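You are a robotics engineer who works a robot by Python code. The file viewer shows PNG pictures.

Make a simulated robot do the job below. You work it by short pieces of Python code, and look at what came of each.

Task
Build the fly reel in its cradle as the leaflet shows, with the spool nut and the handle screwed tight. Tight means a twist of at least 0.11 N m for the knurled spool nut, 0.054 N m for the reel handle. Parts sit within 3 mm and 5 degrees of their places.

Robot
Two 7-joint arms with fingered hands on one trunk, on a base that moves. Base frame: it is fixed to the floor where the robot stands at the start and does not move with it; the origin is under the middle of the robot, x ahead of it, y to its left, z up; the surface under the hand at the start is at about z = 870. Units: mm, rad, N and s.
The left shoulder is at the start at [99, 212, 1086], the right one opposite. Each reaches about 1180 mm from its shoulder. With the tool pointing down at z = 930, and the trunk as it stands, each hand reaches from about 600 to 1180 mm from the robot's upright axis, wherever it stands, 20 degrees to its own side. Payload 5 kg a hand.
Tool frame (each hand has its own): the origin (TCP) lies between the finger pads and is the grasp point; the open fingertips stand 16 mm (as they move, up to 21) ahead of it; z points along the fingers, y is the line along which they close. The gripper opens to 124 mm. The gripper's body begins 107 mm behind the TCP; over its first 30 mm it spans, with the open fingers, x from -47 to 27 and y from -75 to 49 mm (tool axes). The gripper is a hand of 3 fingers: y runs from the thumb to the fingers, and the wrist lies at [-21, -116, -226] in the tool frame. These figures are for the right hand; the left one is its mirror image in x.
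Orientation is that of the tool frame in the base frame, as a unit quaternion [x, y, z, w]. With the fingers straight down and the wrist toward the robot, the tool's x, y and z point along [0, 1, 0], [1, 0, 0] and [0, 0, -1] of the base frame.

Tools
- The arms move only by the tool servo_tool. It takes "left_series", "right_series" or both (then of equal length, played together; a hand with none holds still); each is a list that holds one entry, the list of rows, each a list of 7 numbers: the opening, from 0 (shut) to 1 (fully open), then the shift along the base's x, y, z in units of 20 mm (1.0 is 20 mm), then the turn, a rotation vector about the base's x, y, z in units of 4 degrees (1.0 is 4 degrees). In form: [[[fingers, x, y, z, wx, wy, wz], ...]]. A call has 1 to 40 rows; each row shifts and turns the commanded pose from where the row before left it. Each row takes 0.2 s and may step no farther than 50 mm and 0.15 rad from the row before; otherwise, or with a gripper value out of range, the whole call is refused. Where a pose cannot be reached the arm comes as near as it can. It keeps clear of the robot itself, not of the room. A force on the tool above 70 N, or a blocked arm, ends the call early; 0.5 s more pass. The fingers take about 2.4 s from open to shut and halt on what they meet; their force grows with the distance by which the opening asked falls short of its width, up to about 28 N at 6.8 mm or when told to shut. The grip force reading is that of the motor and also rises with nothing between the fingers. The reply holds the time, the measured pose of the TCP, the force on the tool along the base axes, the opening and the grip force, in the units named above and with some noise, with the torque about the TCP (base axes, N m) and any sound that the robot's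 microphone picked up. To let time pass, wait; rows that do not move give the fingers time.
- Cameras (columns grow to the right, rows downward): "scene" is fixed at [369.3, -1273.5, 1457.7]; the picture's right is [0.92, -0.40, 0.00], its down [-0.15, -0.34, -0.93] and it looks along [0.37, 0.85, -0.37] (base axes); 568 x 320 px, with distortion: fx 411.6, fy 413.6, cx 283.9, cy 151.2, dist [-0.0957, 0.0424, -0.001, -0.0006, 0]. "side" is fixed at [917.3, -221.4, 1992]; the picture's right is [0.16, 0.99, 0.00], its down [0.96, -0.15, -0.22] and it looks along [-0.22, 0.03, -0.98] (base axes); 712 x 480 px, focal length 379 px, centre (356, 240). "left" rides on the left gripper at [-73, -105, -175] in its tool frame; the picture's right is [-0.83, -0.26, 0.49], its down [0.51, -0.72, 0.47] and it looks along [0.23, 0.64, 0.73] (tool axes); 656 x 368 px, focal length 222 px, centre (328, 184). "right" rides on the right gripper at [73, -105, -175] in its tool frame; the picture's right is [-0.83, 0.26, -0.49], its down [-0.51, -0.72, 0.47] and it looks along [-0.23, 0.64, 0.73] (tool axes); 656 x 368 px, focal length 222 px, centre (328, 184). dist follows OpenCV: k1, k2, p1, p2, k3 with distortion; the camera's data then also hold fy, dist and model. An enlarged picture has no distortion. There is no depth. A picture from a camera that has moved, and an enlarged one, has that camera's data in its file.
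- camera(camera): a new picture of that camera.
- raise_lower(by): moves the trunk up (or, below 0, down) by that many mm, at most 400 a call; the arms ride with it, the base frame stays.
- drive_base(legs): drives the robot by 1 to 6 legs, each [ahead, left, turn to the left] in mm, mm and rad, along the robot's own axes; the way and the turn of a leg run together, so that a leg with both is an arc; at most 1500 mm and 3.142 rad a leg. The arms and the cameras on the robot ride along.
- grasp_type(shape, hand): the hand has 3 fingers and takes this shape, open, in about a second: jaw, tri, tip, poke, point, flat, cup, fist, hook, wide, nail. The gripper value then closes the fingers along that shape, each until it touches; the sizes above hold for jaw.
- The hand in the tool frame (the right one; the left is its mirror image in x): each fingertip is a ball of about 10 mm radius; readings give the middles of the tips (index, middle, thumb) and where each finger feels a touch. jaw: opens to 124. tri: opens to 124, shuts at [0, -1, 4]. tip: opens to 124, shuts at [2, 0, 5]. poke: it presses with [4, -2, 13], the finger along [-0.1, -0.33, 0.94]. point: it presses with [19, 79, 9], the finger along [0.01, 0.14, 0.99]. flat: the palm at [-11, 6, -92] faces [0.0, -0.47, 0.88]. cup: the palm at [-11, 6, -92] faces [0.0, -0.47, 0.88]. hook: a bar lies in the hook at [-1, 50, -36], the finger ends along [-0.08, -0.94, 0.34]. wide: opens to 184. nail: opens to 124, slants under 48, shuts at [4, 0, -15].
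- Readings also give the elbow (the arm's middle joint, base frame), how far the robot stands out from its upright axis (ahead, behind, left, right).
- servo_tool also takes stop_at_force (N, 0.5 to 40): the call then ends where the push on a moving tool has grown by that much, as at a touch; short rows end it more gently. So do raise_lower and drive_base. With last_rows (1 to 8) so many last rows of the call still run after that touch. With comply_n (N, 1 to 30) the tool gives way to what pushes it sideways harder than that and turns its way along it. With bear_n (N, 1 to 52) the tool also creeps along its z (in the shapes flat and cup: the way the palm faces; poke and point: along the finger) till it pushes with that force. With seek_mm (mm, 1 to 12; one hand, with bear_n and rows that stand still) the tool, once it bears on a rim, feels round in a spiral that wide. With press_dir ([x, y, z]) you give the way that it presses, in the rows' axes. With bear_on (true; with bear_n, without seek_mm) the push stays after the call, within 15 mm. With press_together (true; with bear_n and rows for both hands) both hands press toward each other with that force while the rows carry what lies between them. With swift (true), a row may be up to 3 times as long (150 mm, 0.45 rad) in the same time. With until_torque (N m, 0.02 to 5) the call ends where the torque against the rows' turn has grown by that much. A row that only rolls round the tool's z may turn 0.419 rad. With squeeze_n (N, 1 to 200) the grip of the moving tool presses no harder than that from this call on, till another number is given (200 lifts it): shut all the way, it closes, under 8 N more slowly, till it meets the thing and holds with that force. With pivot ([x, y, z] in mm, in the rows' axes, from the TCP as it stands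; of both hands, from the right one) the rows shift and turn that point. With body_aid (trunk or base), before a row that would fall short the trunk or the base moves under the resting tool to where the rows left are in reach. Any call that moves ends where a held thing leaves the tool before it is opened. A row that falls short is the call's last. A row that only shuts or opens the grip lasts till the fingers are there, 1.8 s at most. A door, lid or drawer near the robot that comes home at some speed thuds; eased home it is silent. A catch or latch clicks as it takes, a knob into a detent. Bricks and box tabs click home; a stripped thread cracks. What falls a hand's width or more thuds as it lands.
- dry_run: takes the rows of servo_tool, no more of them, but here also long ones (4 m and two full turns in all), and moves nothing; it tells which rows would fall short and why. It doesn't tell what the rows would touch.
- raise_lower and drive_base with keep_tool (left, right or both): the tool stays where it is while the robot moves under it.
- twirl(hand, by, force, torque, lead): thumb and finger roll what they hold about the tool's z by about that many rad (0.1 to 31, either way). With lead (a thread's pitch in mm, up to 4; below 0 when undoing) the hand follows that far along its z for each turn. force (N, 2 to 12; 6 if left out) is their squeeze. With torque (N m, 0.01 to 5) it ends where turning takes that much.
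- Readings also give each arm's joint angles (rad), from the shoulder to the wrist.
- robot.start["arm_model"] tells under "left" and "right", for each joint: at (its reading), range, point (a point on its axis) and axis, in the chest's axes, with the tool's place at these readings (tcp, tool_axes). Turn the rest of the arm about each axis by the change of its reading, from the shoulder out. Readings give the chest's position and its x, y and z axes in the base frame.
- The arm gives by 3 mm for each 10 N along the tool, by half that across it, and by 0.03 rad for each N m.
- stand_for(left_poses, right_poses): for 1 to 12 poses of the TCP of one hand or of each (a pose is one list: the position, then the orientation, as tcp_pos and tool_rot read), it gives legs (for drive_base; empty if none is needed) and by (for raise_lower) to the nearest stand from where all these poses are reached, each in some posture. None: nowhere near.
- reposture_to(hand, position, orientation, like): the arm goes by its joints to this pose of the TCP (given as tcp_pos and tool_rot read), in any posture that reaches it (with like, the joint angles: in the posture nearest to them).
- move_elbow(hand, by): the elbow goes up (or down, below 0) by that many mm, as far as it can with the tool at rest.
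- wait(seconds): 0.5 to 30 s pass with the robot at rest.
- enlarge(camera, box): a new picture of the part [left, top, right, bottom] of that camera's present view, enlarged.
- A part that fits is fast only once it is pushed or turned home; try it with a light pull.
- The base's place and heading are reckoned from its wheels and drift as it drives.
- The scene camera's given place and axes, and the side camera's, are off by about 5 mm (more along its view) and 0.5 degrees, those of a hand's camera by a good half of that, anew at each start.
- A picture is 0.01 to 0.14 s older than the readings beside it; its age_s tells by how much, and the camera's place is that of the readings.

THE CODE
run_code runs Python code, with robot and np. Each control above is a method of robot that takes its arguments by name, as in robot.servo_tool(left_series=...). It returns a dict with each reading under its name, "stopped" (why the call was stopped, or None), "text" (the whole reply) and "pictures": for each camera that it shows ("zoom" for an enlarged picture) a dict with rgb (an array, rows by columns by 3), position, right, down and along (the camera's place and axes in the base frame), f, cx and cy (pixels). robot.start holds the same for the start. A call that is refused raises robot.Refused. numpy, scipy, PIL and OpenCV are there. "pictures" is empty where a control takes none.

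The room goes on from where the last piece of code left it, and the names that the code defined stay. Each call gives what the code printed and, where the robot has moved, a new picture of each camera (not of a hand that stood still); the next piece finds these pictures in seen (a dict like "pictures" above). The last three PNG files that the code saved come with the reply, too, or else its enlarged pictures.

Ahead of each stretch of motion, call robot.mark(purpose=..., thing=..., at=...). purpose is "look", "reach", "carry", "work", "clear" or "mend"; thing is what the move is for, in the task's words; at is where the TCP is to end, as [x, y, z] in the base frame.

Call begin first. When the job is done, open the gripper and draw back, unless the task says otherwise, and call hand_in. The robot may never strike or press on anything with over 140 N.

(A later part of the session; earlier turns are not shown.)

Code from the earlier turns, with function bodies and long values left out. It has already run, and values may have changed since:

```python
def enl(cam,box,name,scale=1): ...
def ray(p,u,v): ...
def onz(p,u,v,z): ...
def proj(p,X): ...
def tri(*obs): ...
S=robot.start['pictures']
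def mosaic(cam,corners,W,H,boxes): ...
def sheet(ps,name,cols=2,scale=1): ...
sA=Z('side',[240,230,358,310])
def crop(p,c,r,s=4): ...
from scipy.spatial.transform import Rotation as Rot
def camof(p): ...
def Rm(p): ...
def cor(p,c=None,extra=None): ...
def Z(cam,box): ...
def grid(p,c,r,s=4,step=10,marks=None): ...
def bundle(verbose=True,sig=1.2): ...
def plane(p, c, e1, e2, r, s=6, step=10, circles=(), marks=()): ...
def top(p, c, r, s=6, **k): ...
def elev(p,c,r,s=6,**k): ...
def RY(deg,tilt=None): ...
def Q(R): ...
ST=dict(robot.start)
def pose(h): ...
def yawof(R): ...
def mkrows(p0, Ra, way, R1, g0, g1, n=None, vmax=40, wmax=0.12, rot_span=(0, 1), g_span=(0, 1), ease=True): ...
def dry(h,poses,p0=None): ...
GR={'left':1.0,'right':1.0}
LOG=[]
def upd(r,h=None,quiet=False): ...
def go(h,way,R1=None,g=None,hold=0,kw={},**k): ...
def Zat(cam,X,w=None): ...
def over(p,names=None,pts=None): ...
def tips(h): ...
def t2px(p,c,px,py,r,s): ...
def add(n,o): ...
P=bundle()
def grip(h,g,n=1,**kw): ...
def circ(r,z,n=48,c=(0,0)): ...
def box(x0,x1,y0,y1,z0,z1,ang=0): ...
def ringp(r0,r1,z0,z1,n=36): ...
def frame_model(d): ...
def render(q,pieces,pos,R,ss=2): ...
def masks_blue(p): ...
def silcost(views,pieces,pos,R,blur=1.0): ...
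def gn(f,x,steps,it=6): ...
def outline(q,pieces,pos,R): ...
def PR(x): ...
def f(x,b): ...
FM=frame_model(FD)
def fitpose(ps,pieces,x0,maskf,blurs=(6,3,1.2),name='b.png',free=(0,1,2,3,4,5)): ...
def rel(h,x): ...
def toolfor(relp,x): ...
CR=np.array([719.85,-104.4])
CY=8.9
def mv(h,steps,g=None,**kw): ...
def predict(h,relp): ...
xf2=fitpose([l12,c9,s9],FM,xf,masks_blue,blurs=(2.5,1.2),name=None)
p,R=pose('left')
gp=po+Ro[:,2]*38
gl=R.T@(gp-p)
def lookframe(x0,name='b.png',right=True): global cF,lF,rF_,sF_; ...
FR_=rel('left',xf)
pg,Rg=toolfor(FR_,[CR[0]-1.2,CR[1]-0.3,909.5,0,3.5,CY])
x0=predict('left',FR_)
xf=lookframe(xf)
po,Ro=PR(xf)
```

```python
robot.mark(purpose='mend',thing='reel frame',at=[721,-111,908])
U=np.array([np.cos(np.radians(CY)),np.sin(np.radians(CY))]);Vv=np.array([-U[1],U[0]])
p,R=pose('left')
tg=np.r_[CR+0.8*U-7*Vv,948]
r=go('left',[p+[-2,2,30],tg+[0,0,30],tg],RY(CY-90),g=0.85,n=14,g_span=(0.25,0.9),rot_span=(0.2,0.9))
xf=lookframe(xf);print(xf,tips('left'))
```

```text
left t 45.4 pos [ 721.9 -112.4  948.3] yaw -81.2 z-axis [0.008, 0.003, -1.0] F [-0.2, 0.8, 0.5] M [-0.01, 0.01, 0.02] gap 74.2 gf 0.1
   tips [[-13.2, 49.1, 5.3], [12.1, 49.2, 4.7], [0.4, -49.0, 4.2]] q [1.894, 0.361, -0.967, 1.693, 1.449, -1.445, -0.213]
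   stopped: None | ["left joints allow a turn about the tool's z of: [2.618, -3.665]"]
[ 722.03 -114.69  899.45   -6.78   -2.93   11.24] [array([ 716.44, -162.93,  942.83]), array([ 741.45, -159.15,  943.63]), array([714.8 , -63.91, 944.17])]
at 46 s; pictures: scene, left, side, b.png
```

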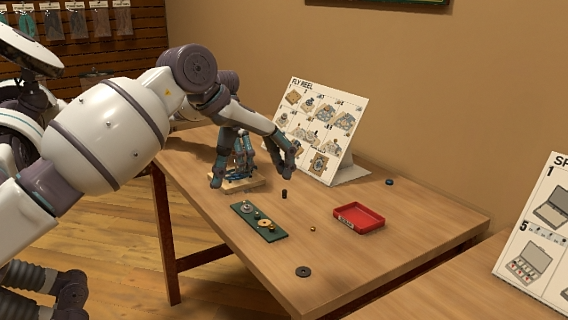

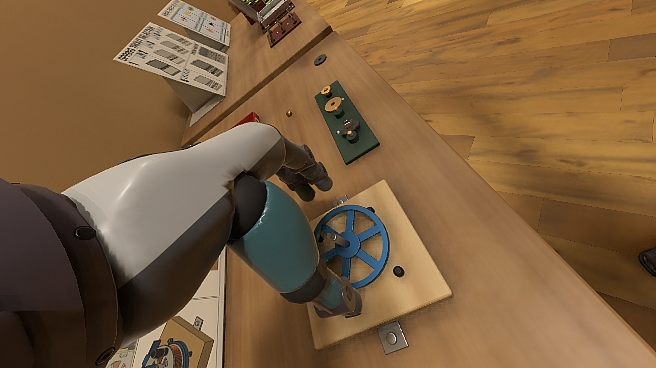

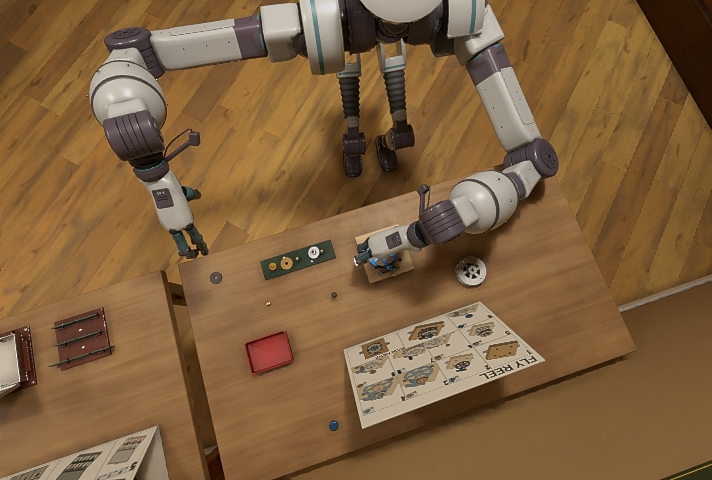

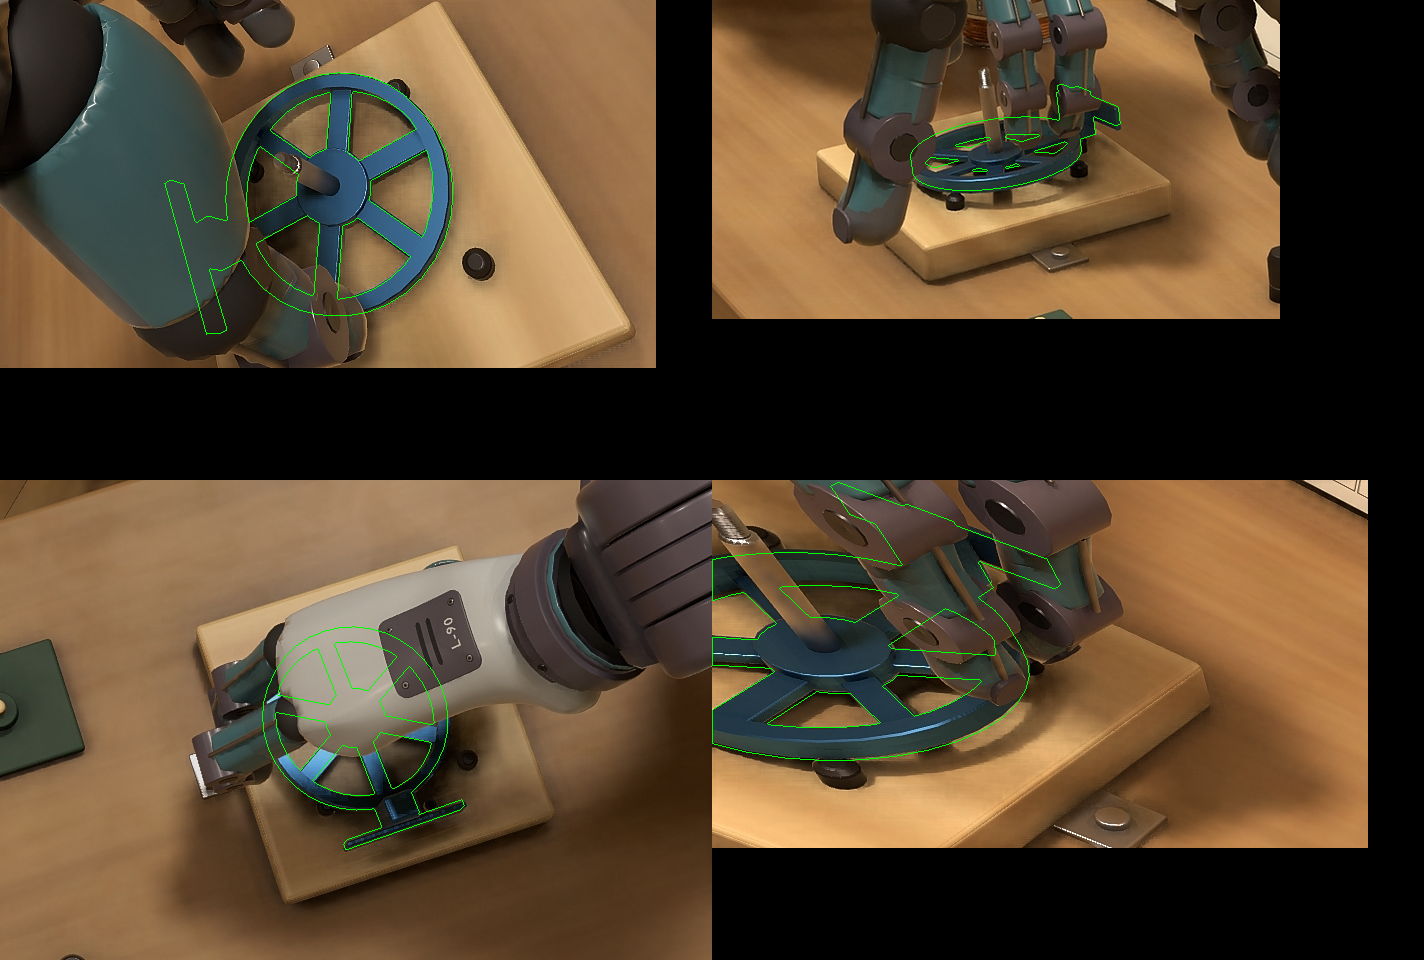

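```python
p,R=pose('left');tg=np.r_[CR+1.0*U-8*Vv,910.0]
r=go('left',[tg],RY(CY-90),vmax=9)
t=tips('left');print(t,[((q[:2]-CR)@U,(q[:2]-CR)@Vv) for q in t])
vt=np.mean([(q[:2]-CR)@Vv for q in t[:2]]);d=-53.2-vt;print(d)
n=int(np.ceil(d/1.6))
r=mv('left',[list(Vv*d/n)+[0]]*n,stop_at_force=3)
t=tips('left');print([((q[:2]-CR)@U,(q[:2]-CR)@Vv,q[2]) for q in t])
xf=lookframe(np.r_[CR,892,0,0,CY]);print(xf)
```

```text
left t 47.4 pos [ 723.6 -110.6  910.2] yaw -81.1 z-axis [-0.002, -0.004, -1.0] F [0.4, 0.2, 0.2] M [0.02, -0.02, 0.0] gap 105.4 gf 0.0
   tips [[-13.2, 62.1, 5.3], [11.6, 61.9, 5.3], [0.2, -63.7, 3.7]] q [1.841, 0.372, -0.981, 1.698, 1.422, -1.414, -0.234]
   stopped: None | ["left joints allow a turn about the tool's z of: [2.618, -3.142]", 'the left forearm leant on something, up to 17 N']
[array([ 720.21, -174.02,  905.17]), array([ 744.68, -169.96,  905.11]), array([713.88, -47.66, 906.26])] [(np.float64(-10.41550735418144), np.float64(-68.83608247660833)), (np.float64(14.384254241405534), np.float64(-68.61593103993275)), (np.float64(2.884798301971665), np.float64(56.97997433664228))]
15.526006758270526
left t 49.8 pos [ 719.1 -100.3  913.6] yaw -81.2 z-axis [0.0, 0.0, -1.0] F [0.5, -0.4, 0.0] M [-0.02, 0.01, -0.01] gap 105.5 gf 0.1
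   tips [[-13.2, 62.1, 5.3], [11.6, 61.9, 5.3], [0.2, -63.7, 3.7]] q [1.834, 0.394, -0.969, 1.719, 1.433, -1.419, -0.241]
   stopped: None | ["left joints allow a turn about the tool's z of: [2.793, -3.142]", 'the left forearm leant on something, up to 36 N', 'hardest press of base, trunk or arm so far: 34 N']
[(np.float64(-13.379735501200413), np.float64(-57.91775328064685), np.float64(908.3000000000001)), (np.float64(11.420482708687848), np.float64(-57.74694127309226), np.float64(908.3000000000001)), (np.float64(0.16831296111659488), np.float64(67.86638873599493), np.float64(909.9))]
[ 720.97 -110.46  900.01   -7.27   -1.76   10.35]
at 50 s; hardest press of base, trunk or arm so far: 34 N; pictures: scene, right, left, side, b.png
```

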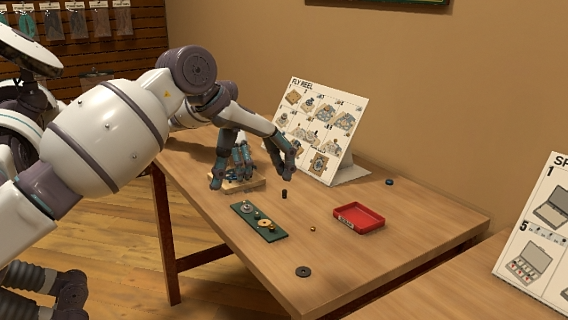

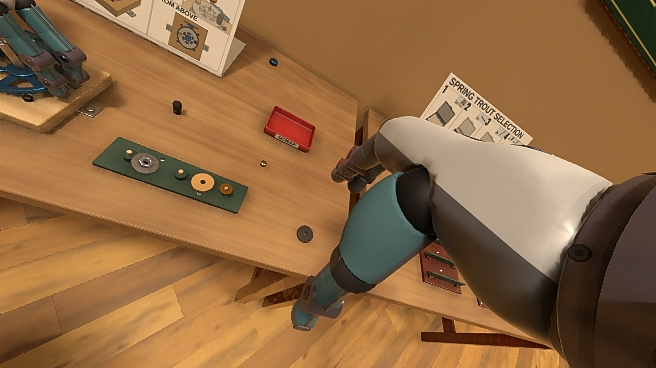

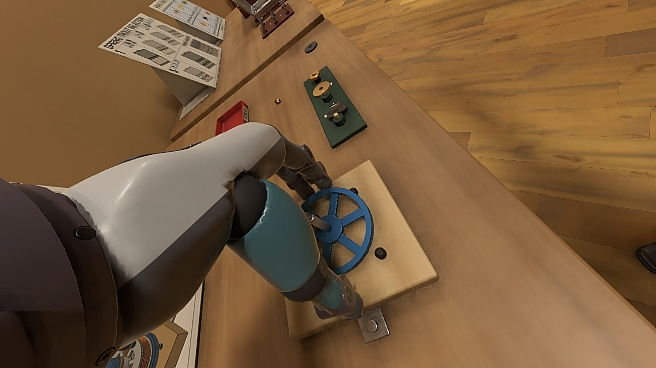

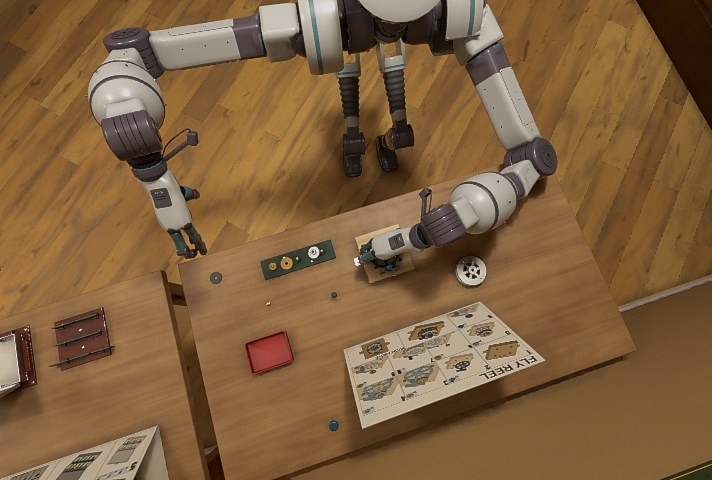

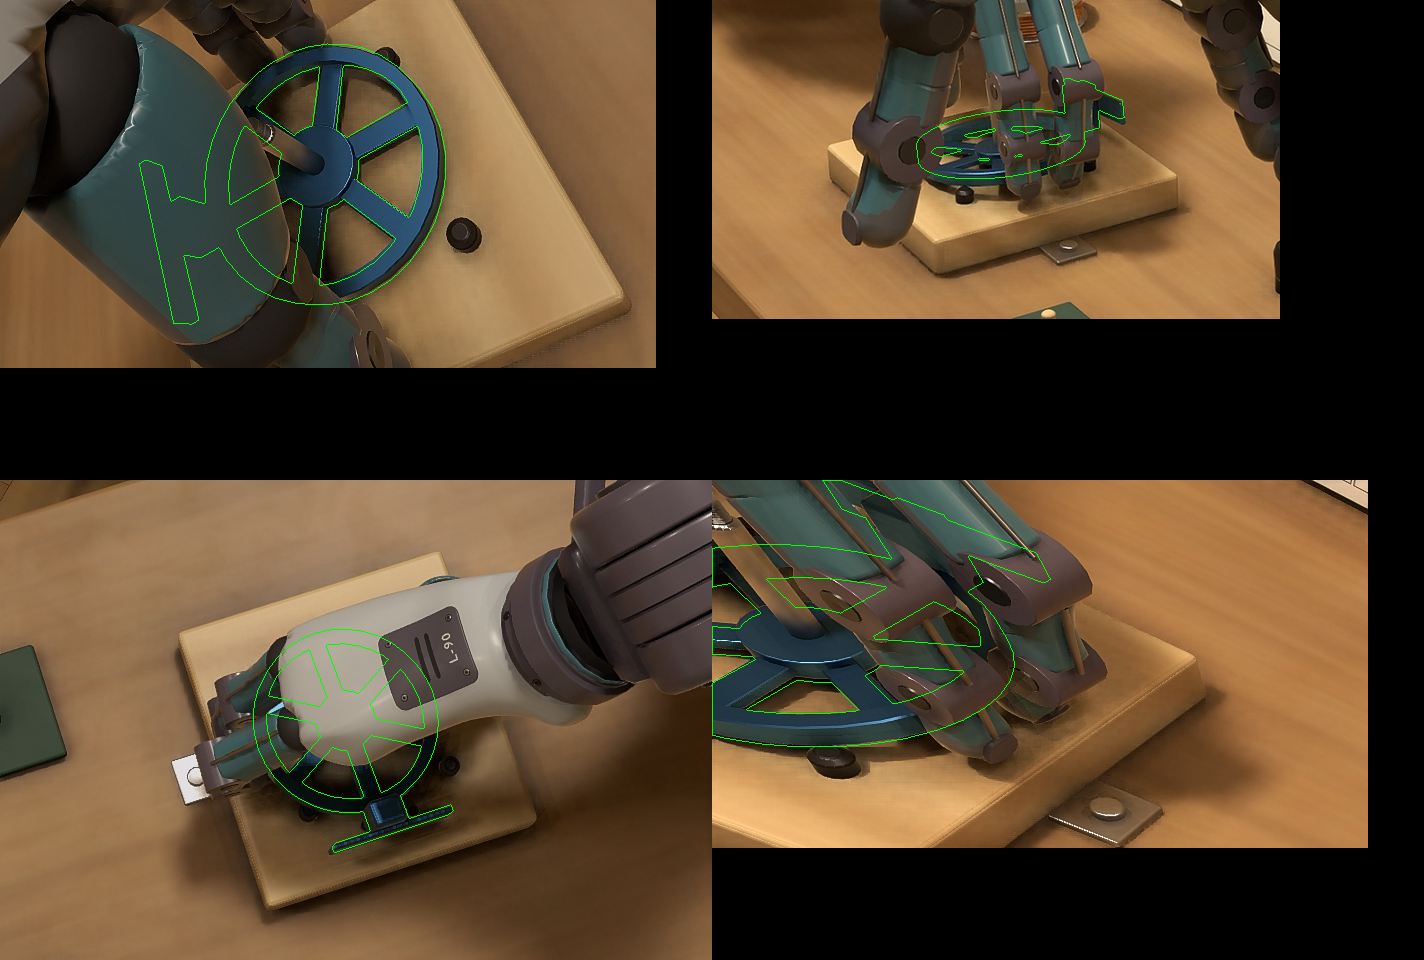

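```python
for L in LOG: print(L['clock'],L['left_elbow'],L['left_tcp_pos'],L['chest position'],L['right_tcp_pos'],L['robot x, y, heading'])
e=ST['left_elbow'];sheet([Zat('side',e,200),Zat('scene',e,160)],'a.png')
for uv in [(179,263),(531,155),(636,350)]: print(onz(cor(S['side']),*uv,871))
```

```text
0.9 [511.0, 439.2, 976.6] [807.2, 199.8, 1094.9] [83.1, -0.3, 1098.5] [615.9, -560.5, 1105.8] [0.1, -1.7, 0.0]
4.0 [316.4, 614.5, 941.8] [615.5, 251.5, 965.6] [83.3, -0.3, 1098.0] [616.0, -560.5, 1105.9] [0.1, -1.7, 0.0]
5.5 [288.8, 622.7, 924.1] [615.0, 251.2, 906.7] [83.2, -0.3, 1098.0] [615.9, -560.5, 1105.8] [0.1, -1.7, 0.0]
7.2 [288.8, 622.7, 924.1] [615.1, 251.1, 906.8] [83.2, -0.3, 1098.0] [616.0, -560.5, 1105.8] [0.1, -1.7, 0.0]
8.8 [299.8, 617.5, 930.3] [616.0, 252.2, 931.8] [83.3, -0.3, 1098.0] [616.0, -560.5, 1105.7] [0.1, -1.7, 0.0]
12.0 [504.4, 446.9, 995.9] [686.8, 19.6, 989.1] [82.5, 2.2, 1098.0] [616.3, -557.0, 1107.6] [0.1, -1.4, 0.0]
13.2 [508.6, 445.5, 996.7] [687.7, 18.0, 988.6] [82.6, -0.1, 1098.8] [616.6, -560.4, 1105.9] [0.1, -1.7, 0.0]
16.4 [462.7, 488.6, 940.7] [649.4, 34.2, 923.6] [82.6, -0.1, 1099.2] [616.7, -560.4, 1105.7] [0.1, -1.7, 0.0]
19.5 [447.5, 493.8, 922.4] [647.2, 37.1, 887.9] [82.4, -0.1, 1099.2] [616.5, -560.4, 1105.9] [0.1, -1.7, 0.0]
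21.6 [450.0, 492.3, 920.1] [648.7, 36.0, 886.6] [82.4, 0.0, 1099.2] [616.5, -560.3, 1106.0] [0.1, -1.7, 0.0]
23.4 [452.6, 494.2, 922.8] [649.0, 43.3, 886.9] [82.2, -0.1, 1099.2] [616.3, -560.5, 1106.0] [0.1, -1.7, 0.0]
24.7 [452.6, 494.2, 922.8] [648.9, 43.2, 886.8] [82.3, -0.3, 1099.2] [616.3, -560.6, 1106.0] [0.1, -1.7, 0.0]
26.1 [450.3, 493.7, 926.4] [650.1, 41.5, 892.7] [82.5, -0.1, 1099.2] [616.6, -560.4, 1106.0] [0.1, -1.7, 0.0]
27.0 [458.5, 489.5, 934.1] [654.7, 40.3, 907.5] [82.5, -0.1, 1099.2] [616.6, -560.4, 1105.9] [0.1, -1.7, 0.0]
27.9 [459.1, 490.2, 933.2] [654.8, 40.0, 907.9] [82.5, -0.1, 1099.2] [616.5, -560.4, 1106.0] [0.1, -1.7, 0.0]
30.6 [459.1, 490.2, 933.2] [654.8, 40.1, 907.9] [82.5, -0.1, 1099.2] [616.5, -560.4, 1106.0] [0.1, -1.7, 0.0]
32.9 [459.1, 490.2, 933.2] [654.8, 40.1, 907.7] [82.5, -0.1, 1099.2] [616.6, -560.4, 1105.9] [0.1, -1.7, 0.0]
34.4 [461.1, 487.2, 939.6] [654.5, 40.6, 915.3] [82.5, -0.1, 1099.2] [616.6, -560.4, 1105.9] [0.1, -1.7, 0.0]
36.4 [461.5, 493.8, 952.4] [652.9, 36.5, 945.7] [82.5, -0.1, 1099.2] [616.6, -560.4, 1106.0] [0.1, -1.7, 0.0]
36.9 [461.5, 493.8, 952.4] [652.9, 36.4, 945.6] [82.5, -0.1, 1099.2] [616.6, -560.4, 1105.9] [0.1, -1.7, 0.0]
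40.1 [536.0, 368.7, 967.8] [720.2, -93.1, 951.7] [82.7, -0.2, 1098.6] [616.7, -560.4, 1105.9] [0.1, -1.7, 0.0]
42.0 [553.2, 346.0, 999.4] [721.7, -95.4, 949.0] [82.5, -0.1, 1098.7] [616.5, -560.4, 1106.0] [0.1, -1.7, 0.0]
45.4 [541.3, 352.9, 970.9] [721.9, -112.4, 948.3] [82.0, 0.1, 1098.7] [616.5, -560.4, 1106.0] [0.1, -1.7, 0.0]
47.4 [535.4, 355.9, 943.8] [723.6, -110.6, 910.2] [83.7, 0.2, 1099.6] [616.6, -560.9, 1105.0] [0.3, -1.7, 0.0]
49.8 [528.4, 366.2, 943.1] [719.1, -100.3, 913.6] [82.0, -2.9, 1099.1] [614.1, -563.9, 1104.2] [0.1, -1.8, 0.0]
[ 653.43 -714.78  871.  ]
[477.16 415.9  871.  ]
[1106.82  557.41  871.  ]
at 50 s; hardest press of base, trunk or arm so far: 34 N; pictures: a.png
```

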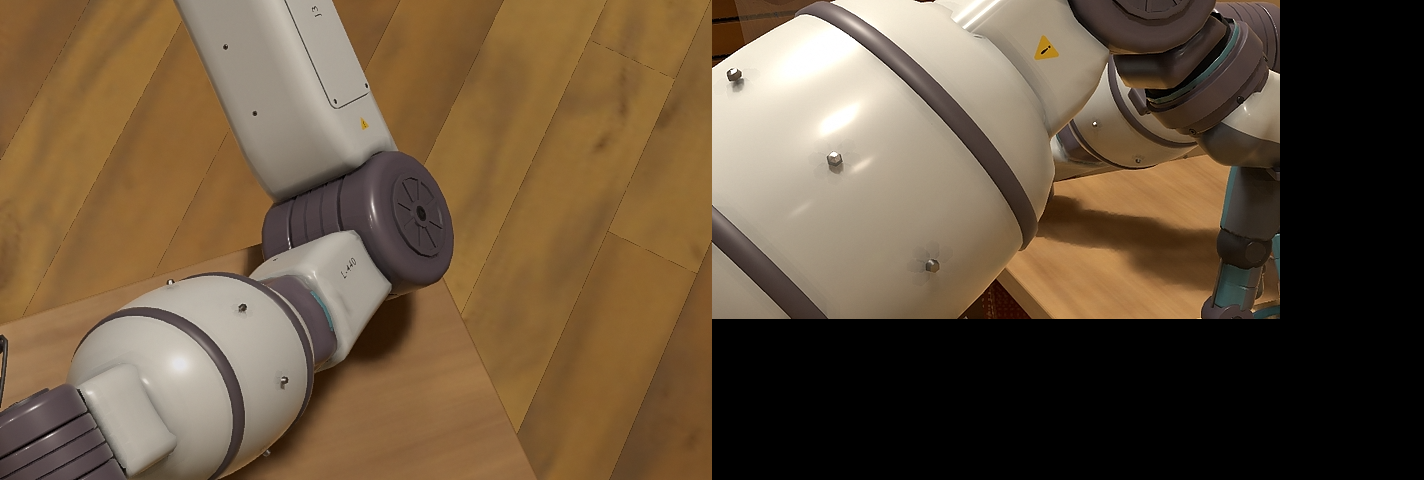

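```python
_upd=upd
def upd(r,h=None,quiet=False):
    _upd(r,h,quiet)
    if not quiet: print('   elbows',ST['left_elbow'],ST['right_elbow'])
    return r
robot.mark(purpose='mend',thing='left elbow off the table',at=[721,-96,910])
r=upd(robot.move_elbow(hand='left',by=110),'left')
t=tips('left');print([np.r_[(q[:2]-CR)@U,(q[:2]-CR)@Vv,q[2]] for q in t])
def lookframe(x0,name='b.png',right=False):
    global lF,cF,sF_,rF_
    lF=Zat('left',x0[:3]+[0,0,8],230);cF=Zat('scene',x0[:3]);sF_=Zat('side',x0[:3]);rF_=Zat('right',x0[:3],150)
    x=fitpose([lF,cF,sF_,rF_],FM,x0,masks_blue,blurs=(6,2.5,1.2),name=name);return x
xf=lookframe(np.r_[CR,895,-3,0,CY]);print(xf)
```

```text
left t 51.1 pos [718.3 -96.6 910.5] yaw -81.2 z-axis [-0.004, -0.0, -1.0] F [-0.5, -0.2, 0.3] M [0.03, 0.0, -0.01] gap 105.5 gf 0.1
   tips [[-13.2, 62.1, 5.3], [11.6, 61.9, 5.3], [0.2, -63.7, 3.7]] q [2.08, 0.499, -1.306, 1.721, 1.641, -1.159, -0.23]
   stopped: None | ['the left forearm leant on something, up to 34 N', 'hardest press of base, trunk or arm so far: 34 N']
   elbows [536.6, 411.6, 1041.4] [128.6, -690.2, 1114.2]
[array([-13.62, -54.14, 905.23]), array([ 11.18, -53.97, 905.13]), array([ -0.06,  71.65, 906.82])]
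[ 719.46 -102.51  892.65   -0.      0.36    8.46]
at 51 s; hardest press of base, trunk or arm so far: 34 N; pictures: scene, right, left, side, b.png
```

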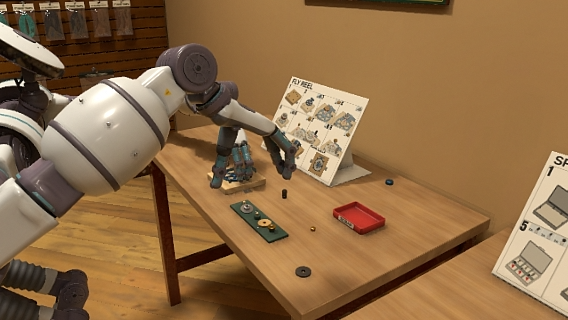

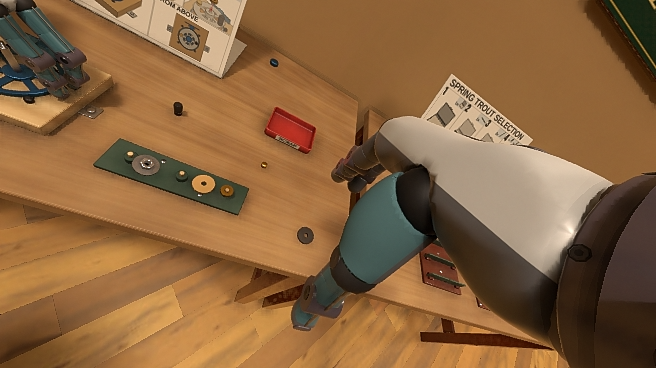

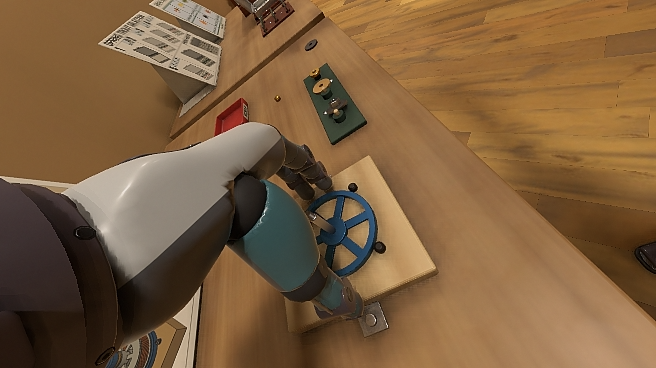

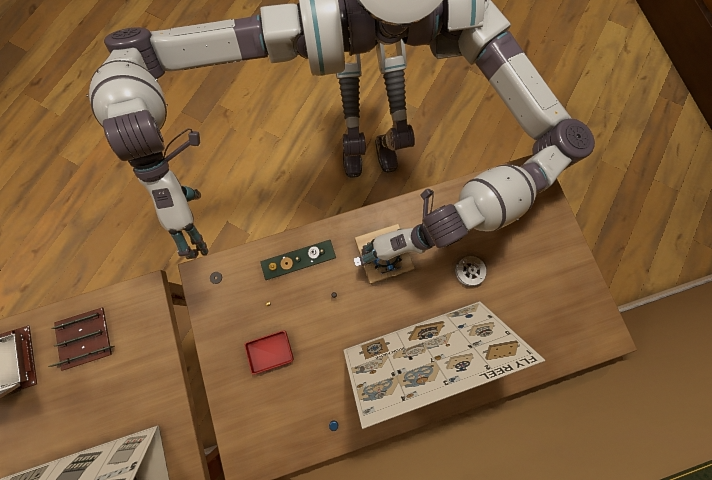

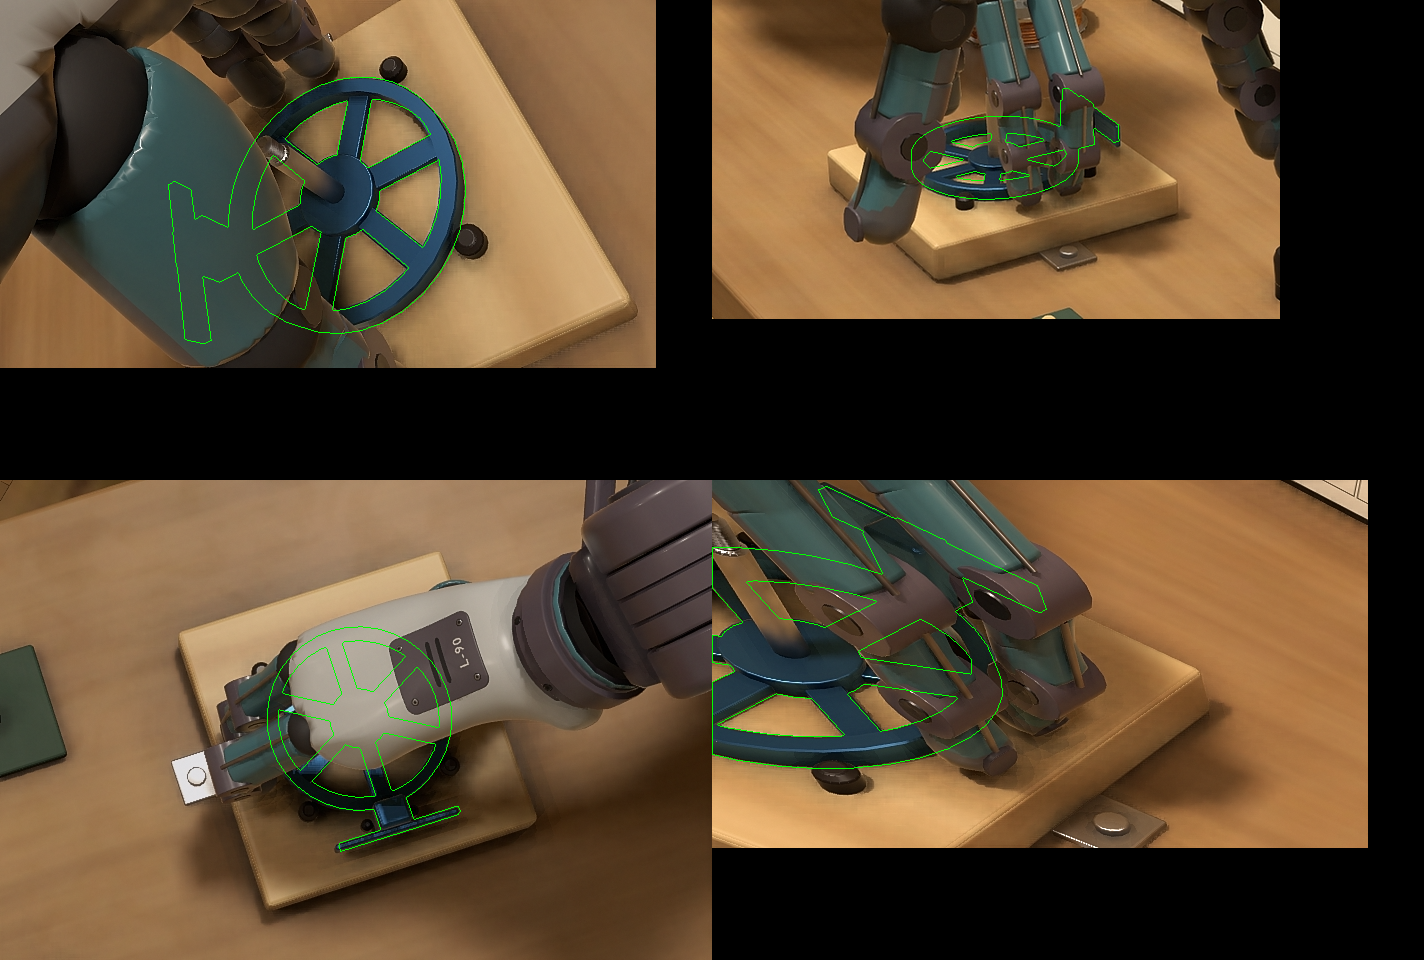

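```python
print(dry('left',[([718,-97,985],RY(-81)),([814,139,990],RY(-120)),([814,139,887],RY(-120)),([814,139,990],RY(-120)),([720,-103,980],RY(-58)),([720,-103,920],RY(-58))]))
print(dry('right',[([706,-395,930],RY(50)),([706,-395,878],RY(50)),([706,-395,970],RY(50)),([720,-103,970],RY(55)),([720,-103,900],RY(55))]))
```

```text
every row is in reach
left fingertips at the last pose, as now bent (base frame): [[744.0, -162.0, 915.0], [765.0, -149.0, 915.0], [688.0, -49.0, 915.0]]
every row is in reach
right fingertips at the last pose, as now bent (base frame): [[753.0, -39.0, 896.0], [774.0, -53.0, 895.0], [679.0, -162.0, 898.0]]
at 51 s; hardest press of base, trunk or arm so far: 34 N; pictures: scene, side
```

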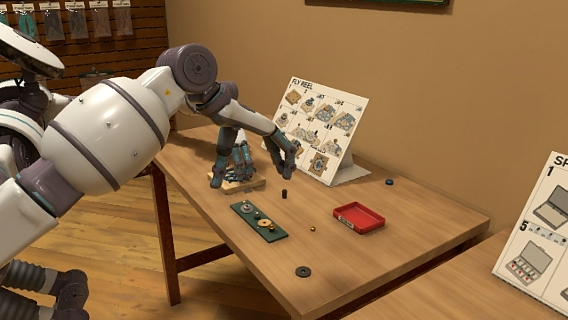

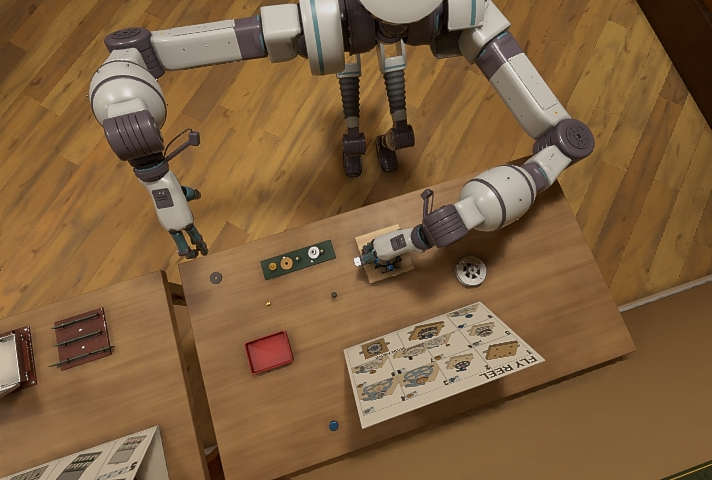

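```python
robot.mark(purpose='clear',thing='reel frame',at=[805,135,985])
p,R=pose('left')
r=go('left',[p+[0,-6,85],p+[5,0,110],[805,135,985]],RY(-85),vmax=38)
lG=Zat('left',[720,-103,915],130);sG=Zat('side',[720,-103,900]);cG=Zat('scene',[720,-103,915]);rG2=Zat('right',[720,-103,915],150)
robot.mark(purpose='reach',thing='cork drag disc',at=[706.6,-394.8,880])
upd(robot.grasp_type(shape='nail',hand='right'),'right');GR['right']=1.0
r=go('right',[[680,-440,1060],[706.6,-394.8,1000],[706.6,-394.8,925]],RY(50),g=0.37,g_span=(0,0.85),hold=1)
```

```text
left t 54.1 pos [806.3 135.3 984.3] yaw -84.5 z-axis [0.002, -0.002, -1.0] F [0.7, 0.1, 0.5] M [0.02, 0.0, 0.02] gap 105.5 gf 0.1
   tips [[-13.2, 62.1, 5.3], [11.6, 61.9, 5.3], [0.2, -63.7, 3.7]] q [2.11, 0.721, -1.166, 1.477, 1.894, -1.414, -0.712]
   stopped: None | ["left joints allow a turn about the tool's z of: [2.094, -3.84]", 'hardest press of base, trunk or arm so far: 34 N']
   elbows [479.8, 502.2, 1067.9] [128.6, -690.2, 1114.2]
right t 55.0 pos [ 615.2 -559.  1106.4] yaw -0.1 z-axis [0.001, 0.001, -1.0] F [0.0, 0.2, 0.0] M [0.0, 0.0, -0.03] gap 116.1 gf 0.1
   tips [[1.0, 70.6, 3.5], [-12.3, -3.6, -54.8], [0.6, -71.9, 1.9]] q [0.682, 1.588, 0.476, 1.892, 1.548, -1.457, 0.332]
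   stopped: None | ['hardest press of base, trunk or arm so far: 34 N']
   elbows [479.8, 502.2, 1067.9] [128.6, -690.2, 1114.2]
right t 57.6 pos [ 706.8 -395.4  924.5] yaw 50.0 z-axis [-0.001, -0.002, -1.0] F [0.1, -0.2, 0.0] M [0.02, -0.01, 0.0] gap 45.5 gf 0.1
   tips [[3.3, 33.0, -14.5], [-12.8, -3.7, -55.9], [3.2, -33.4, -17.2]] q [-0.045, 1.934, 0.593, 1.815, 2.171, -0.833, -0.597]
   stopped: None | ["right joints allow a turn about the tool's z of: [3.316, -2.618]", 'hardest press of base, trunk or arm so far: 34 N']
   elbows [479.8, 502.2, 1067.9] [240.0, -651.2, 1217.2]
at 58 s; hardest press of base, trunk or arm so far: 34 N; pictures: scene, right, left, side, 251_zoom.png, 253_zoom.png, 255_zoom.png
```

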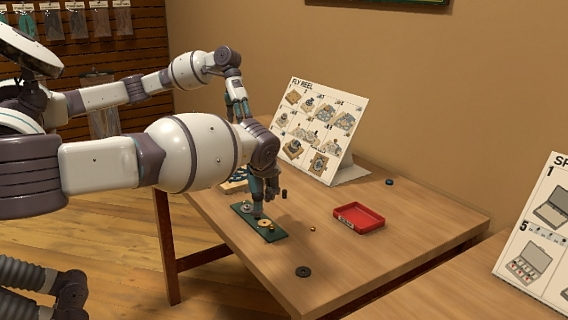

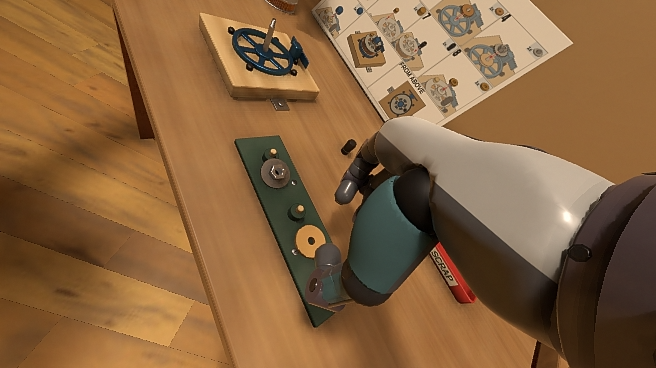

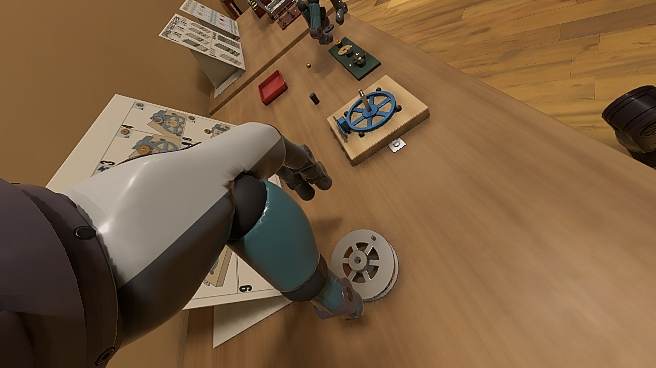

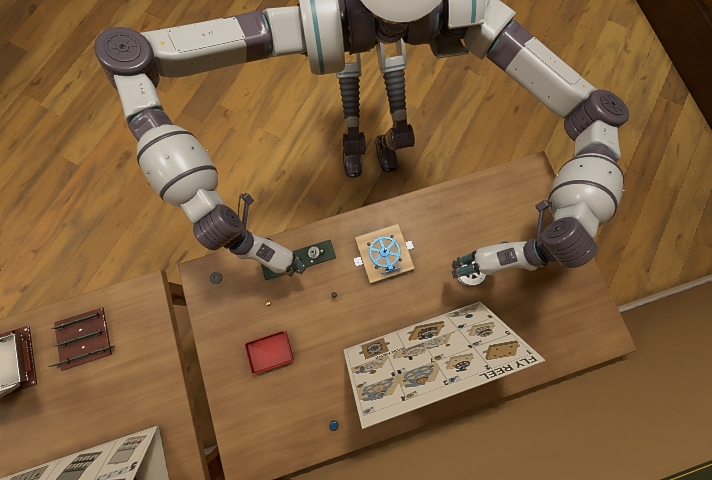

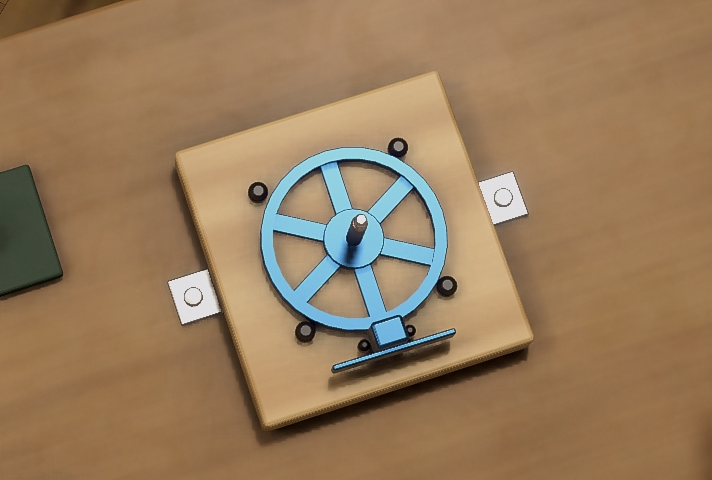

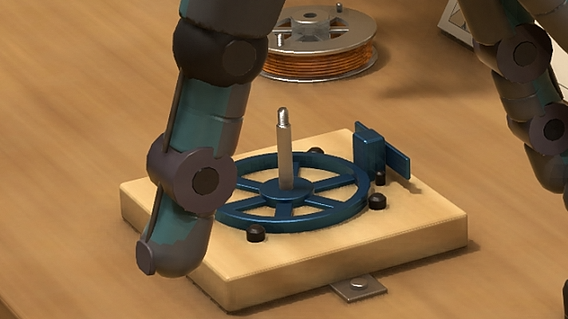

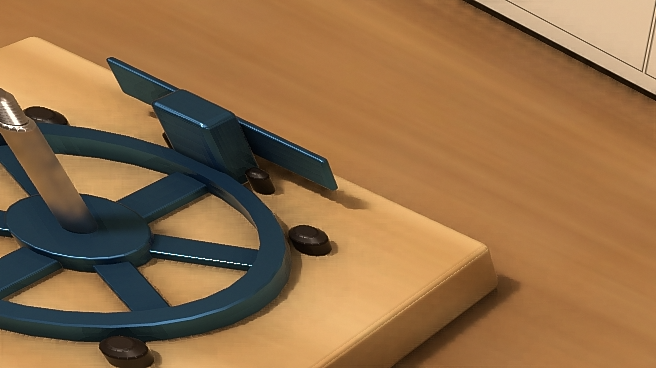

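```python
r1=Zat('right',P['cork']);r2=Zat('right',P['hex']);r3=Zat('right',[720,-103,915],130);l1b=Zat('left',[720,-103,915],110);l2b=Zat('left',[700,-350,890])
nm=['pinFL','pinFR','pinNR','pinNL','sL','sR','peg1','peg2','peg3','screw1','screw2','cork','hex','tabR','tabL']
sheet([over(r1,nm),over(r2,nm),over(r3,nm,{'sp':[719.5,-102.5,946]}),over(l1b,nm,{'sp':[719.5,-102.5,946]})],'a.png',scale=1.25)
sheet([top(r1,P['cork'],35,12,step=5,circles=(18,4.5)),top(sA,P['cork'],35,12,step=5,circles=(18,4.5))],'b.png')
xf=fitpose([r3,l1b,sG,cG,rG2],FM,xf,masks_blue,blurs=(2.5,1.2),name=None);print(xf)
```

```text
screw2 232.2 251.4
cork 328.8 185.1
peg1 293.8 70.1
screw1 418.0 251.0
hex 327.2 183.4
pinFL 373.7 180.2
pinFR 464.9 341.3
pinNR 241.1 312.4
pinNL 149.2 128.4
sL 444.8 237.0
sR 473.8 287.6
tabL 200.4 128.1
sp 360.7 74.0
pinFL 295.9 361.1
pinFR 206.0 238.3
pinNR 398.8 96.2
pinNL 517.4 203.5
sL 219.1 343.0
sR 192.2 303.9
tabR 275.3 160.5
sp 290.1 100.4
[ 719.6  -103.07  892.63   -0.05   -0.24    8.  ]
at 58 s; hardest press of base, trunk or arm so far: 34 N; pictures: a.png, b.png
```

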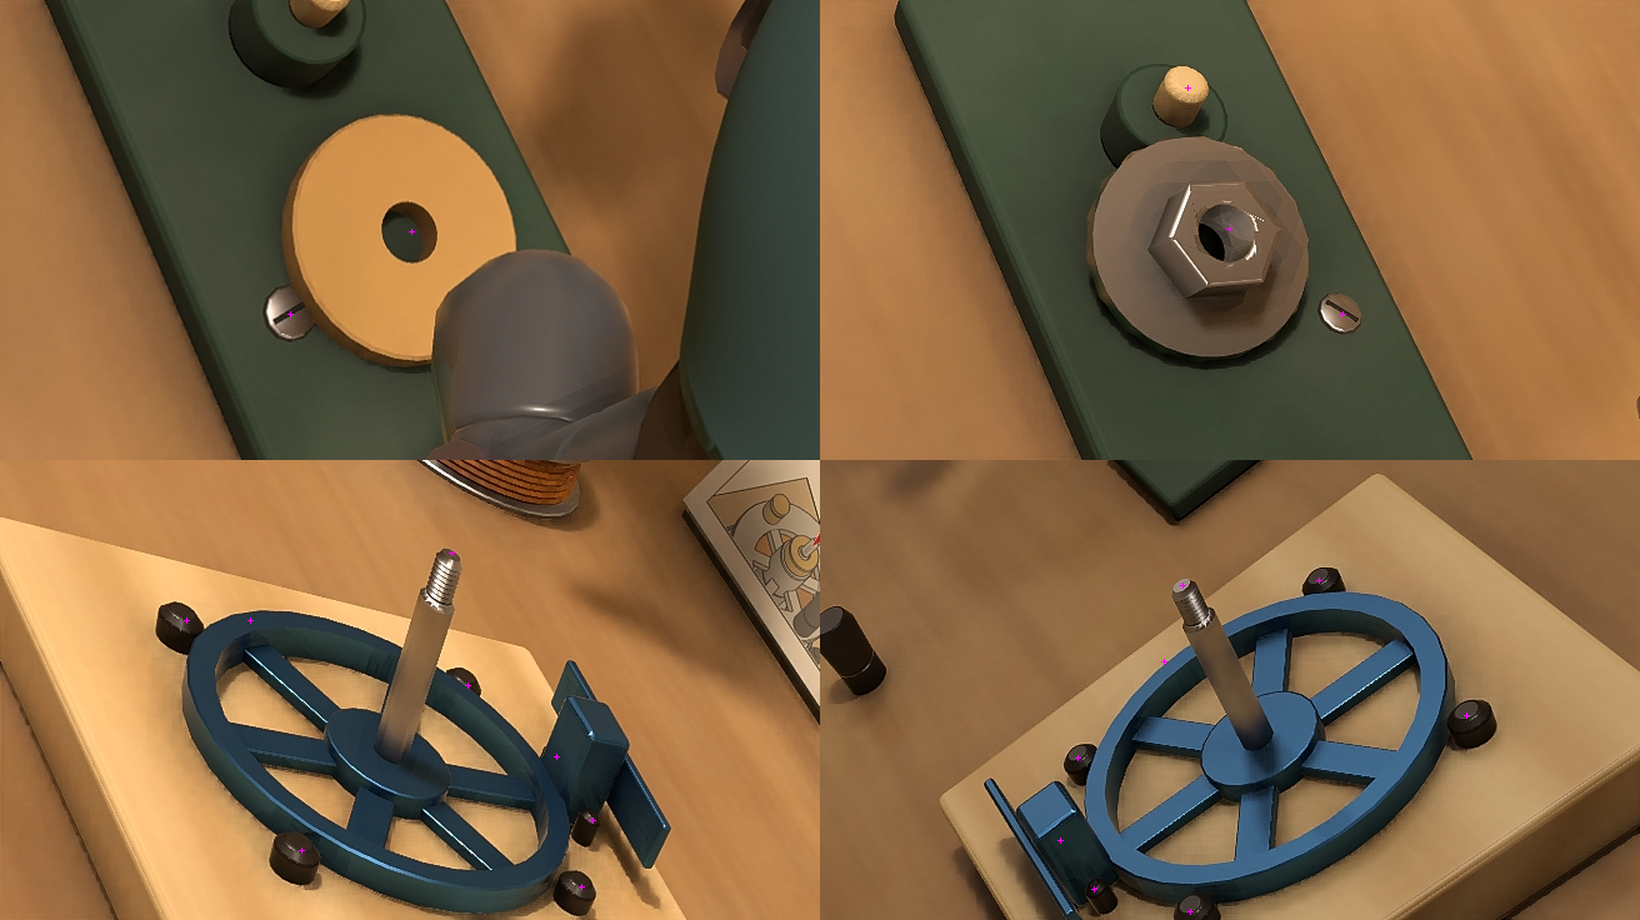

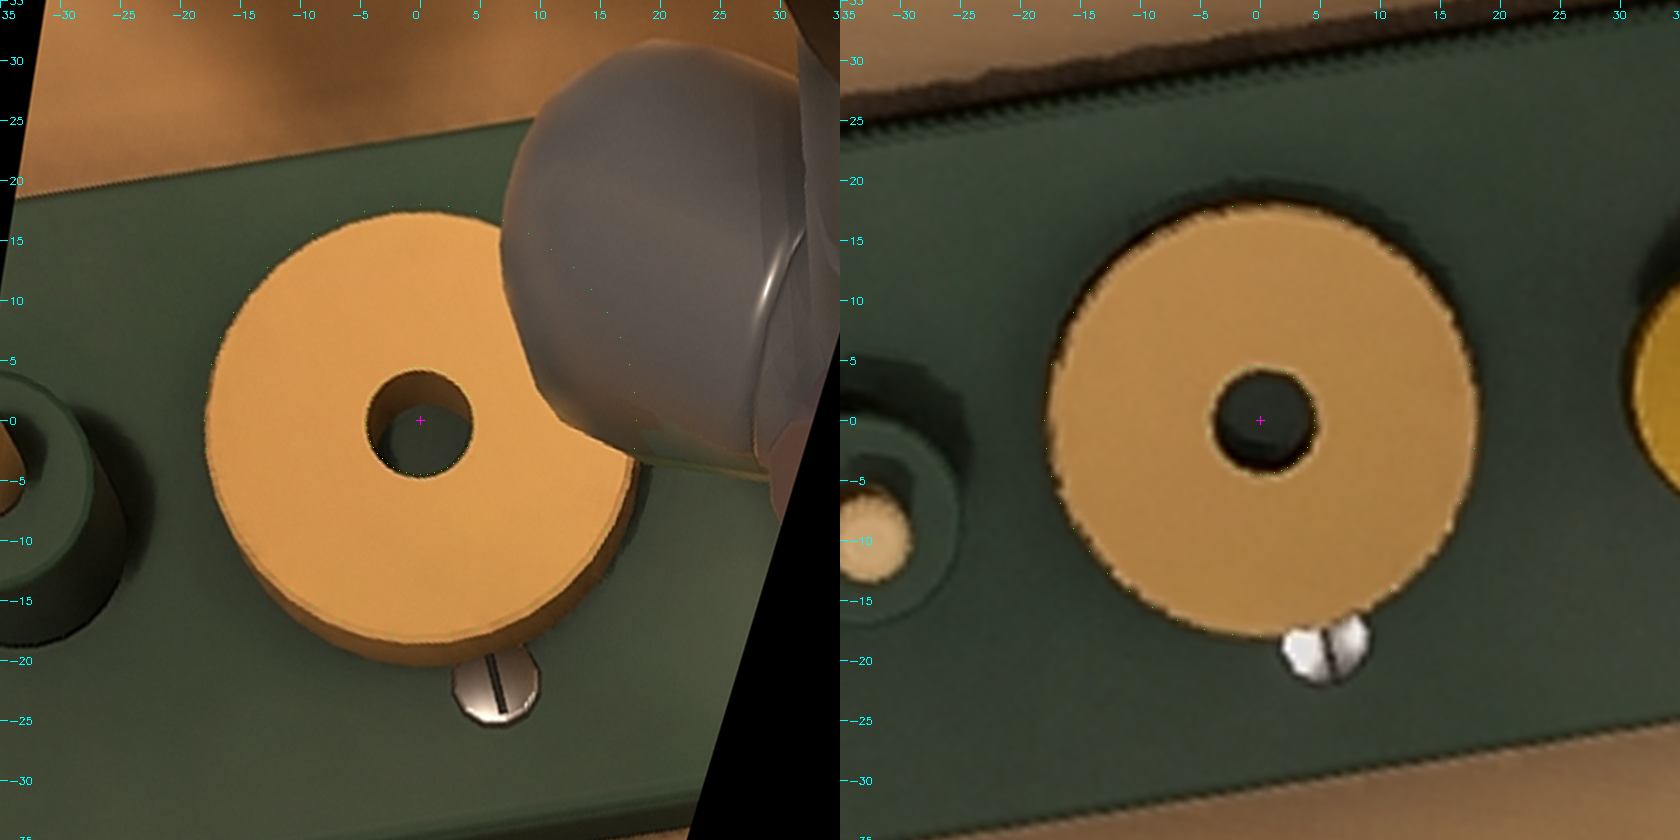

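```python
c=[719.85,-104.4,898]
sheet([top(r3,c,62,6.5,marks=[P[k] for k in nm[:6]]),top(l1b,c,62,6.5,marks=[P[k] for k in nm[:6]])],'a.png')
c2=[719.6,-103,946]
sheet([top(p,c2,10,20,step=2,circles=(2,)) for p in (r3,l1b,sG,cG)]+[top(r2,P['peg1'],10,20,step=2),top(r2,P['screw1'],10,20,step=2),top(r1,P['screw2'],10,20,step=2),top(r2,P['hex'],10,20,step=2)],'b.png',cols=4)
```

```text
at 58 s; hardest press of base, trunk or arm so far: 34 N; pictures: a.png, b.png
```

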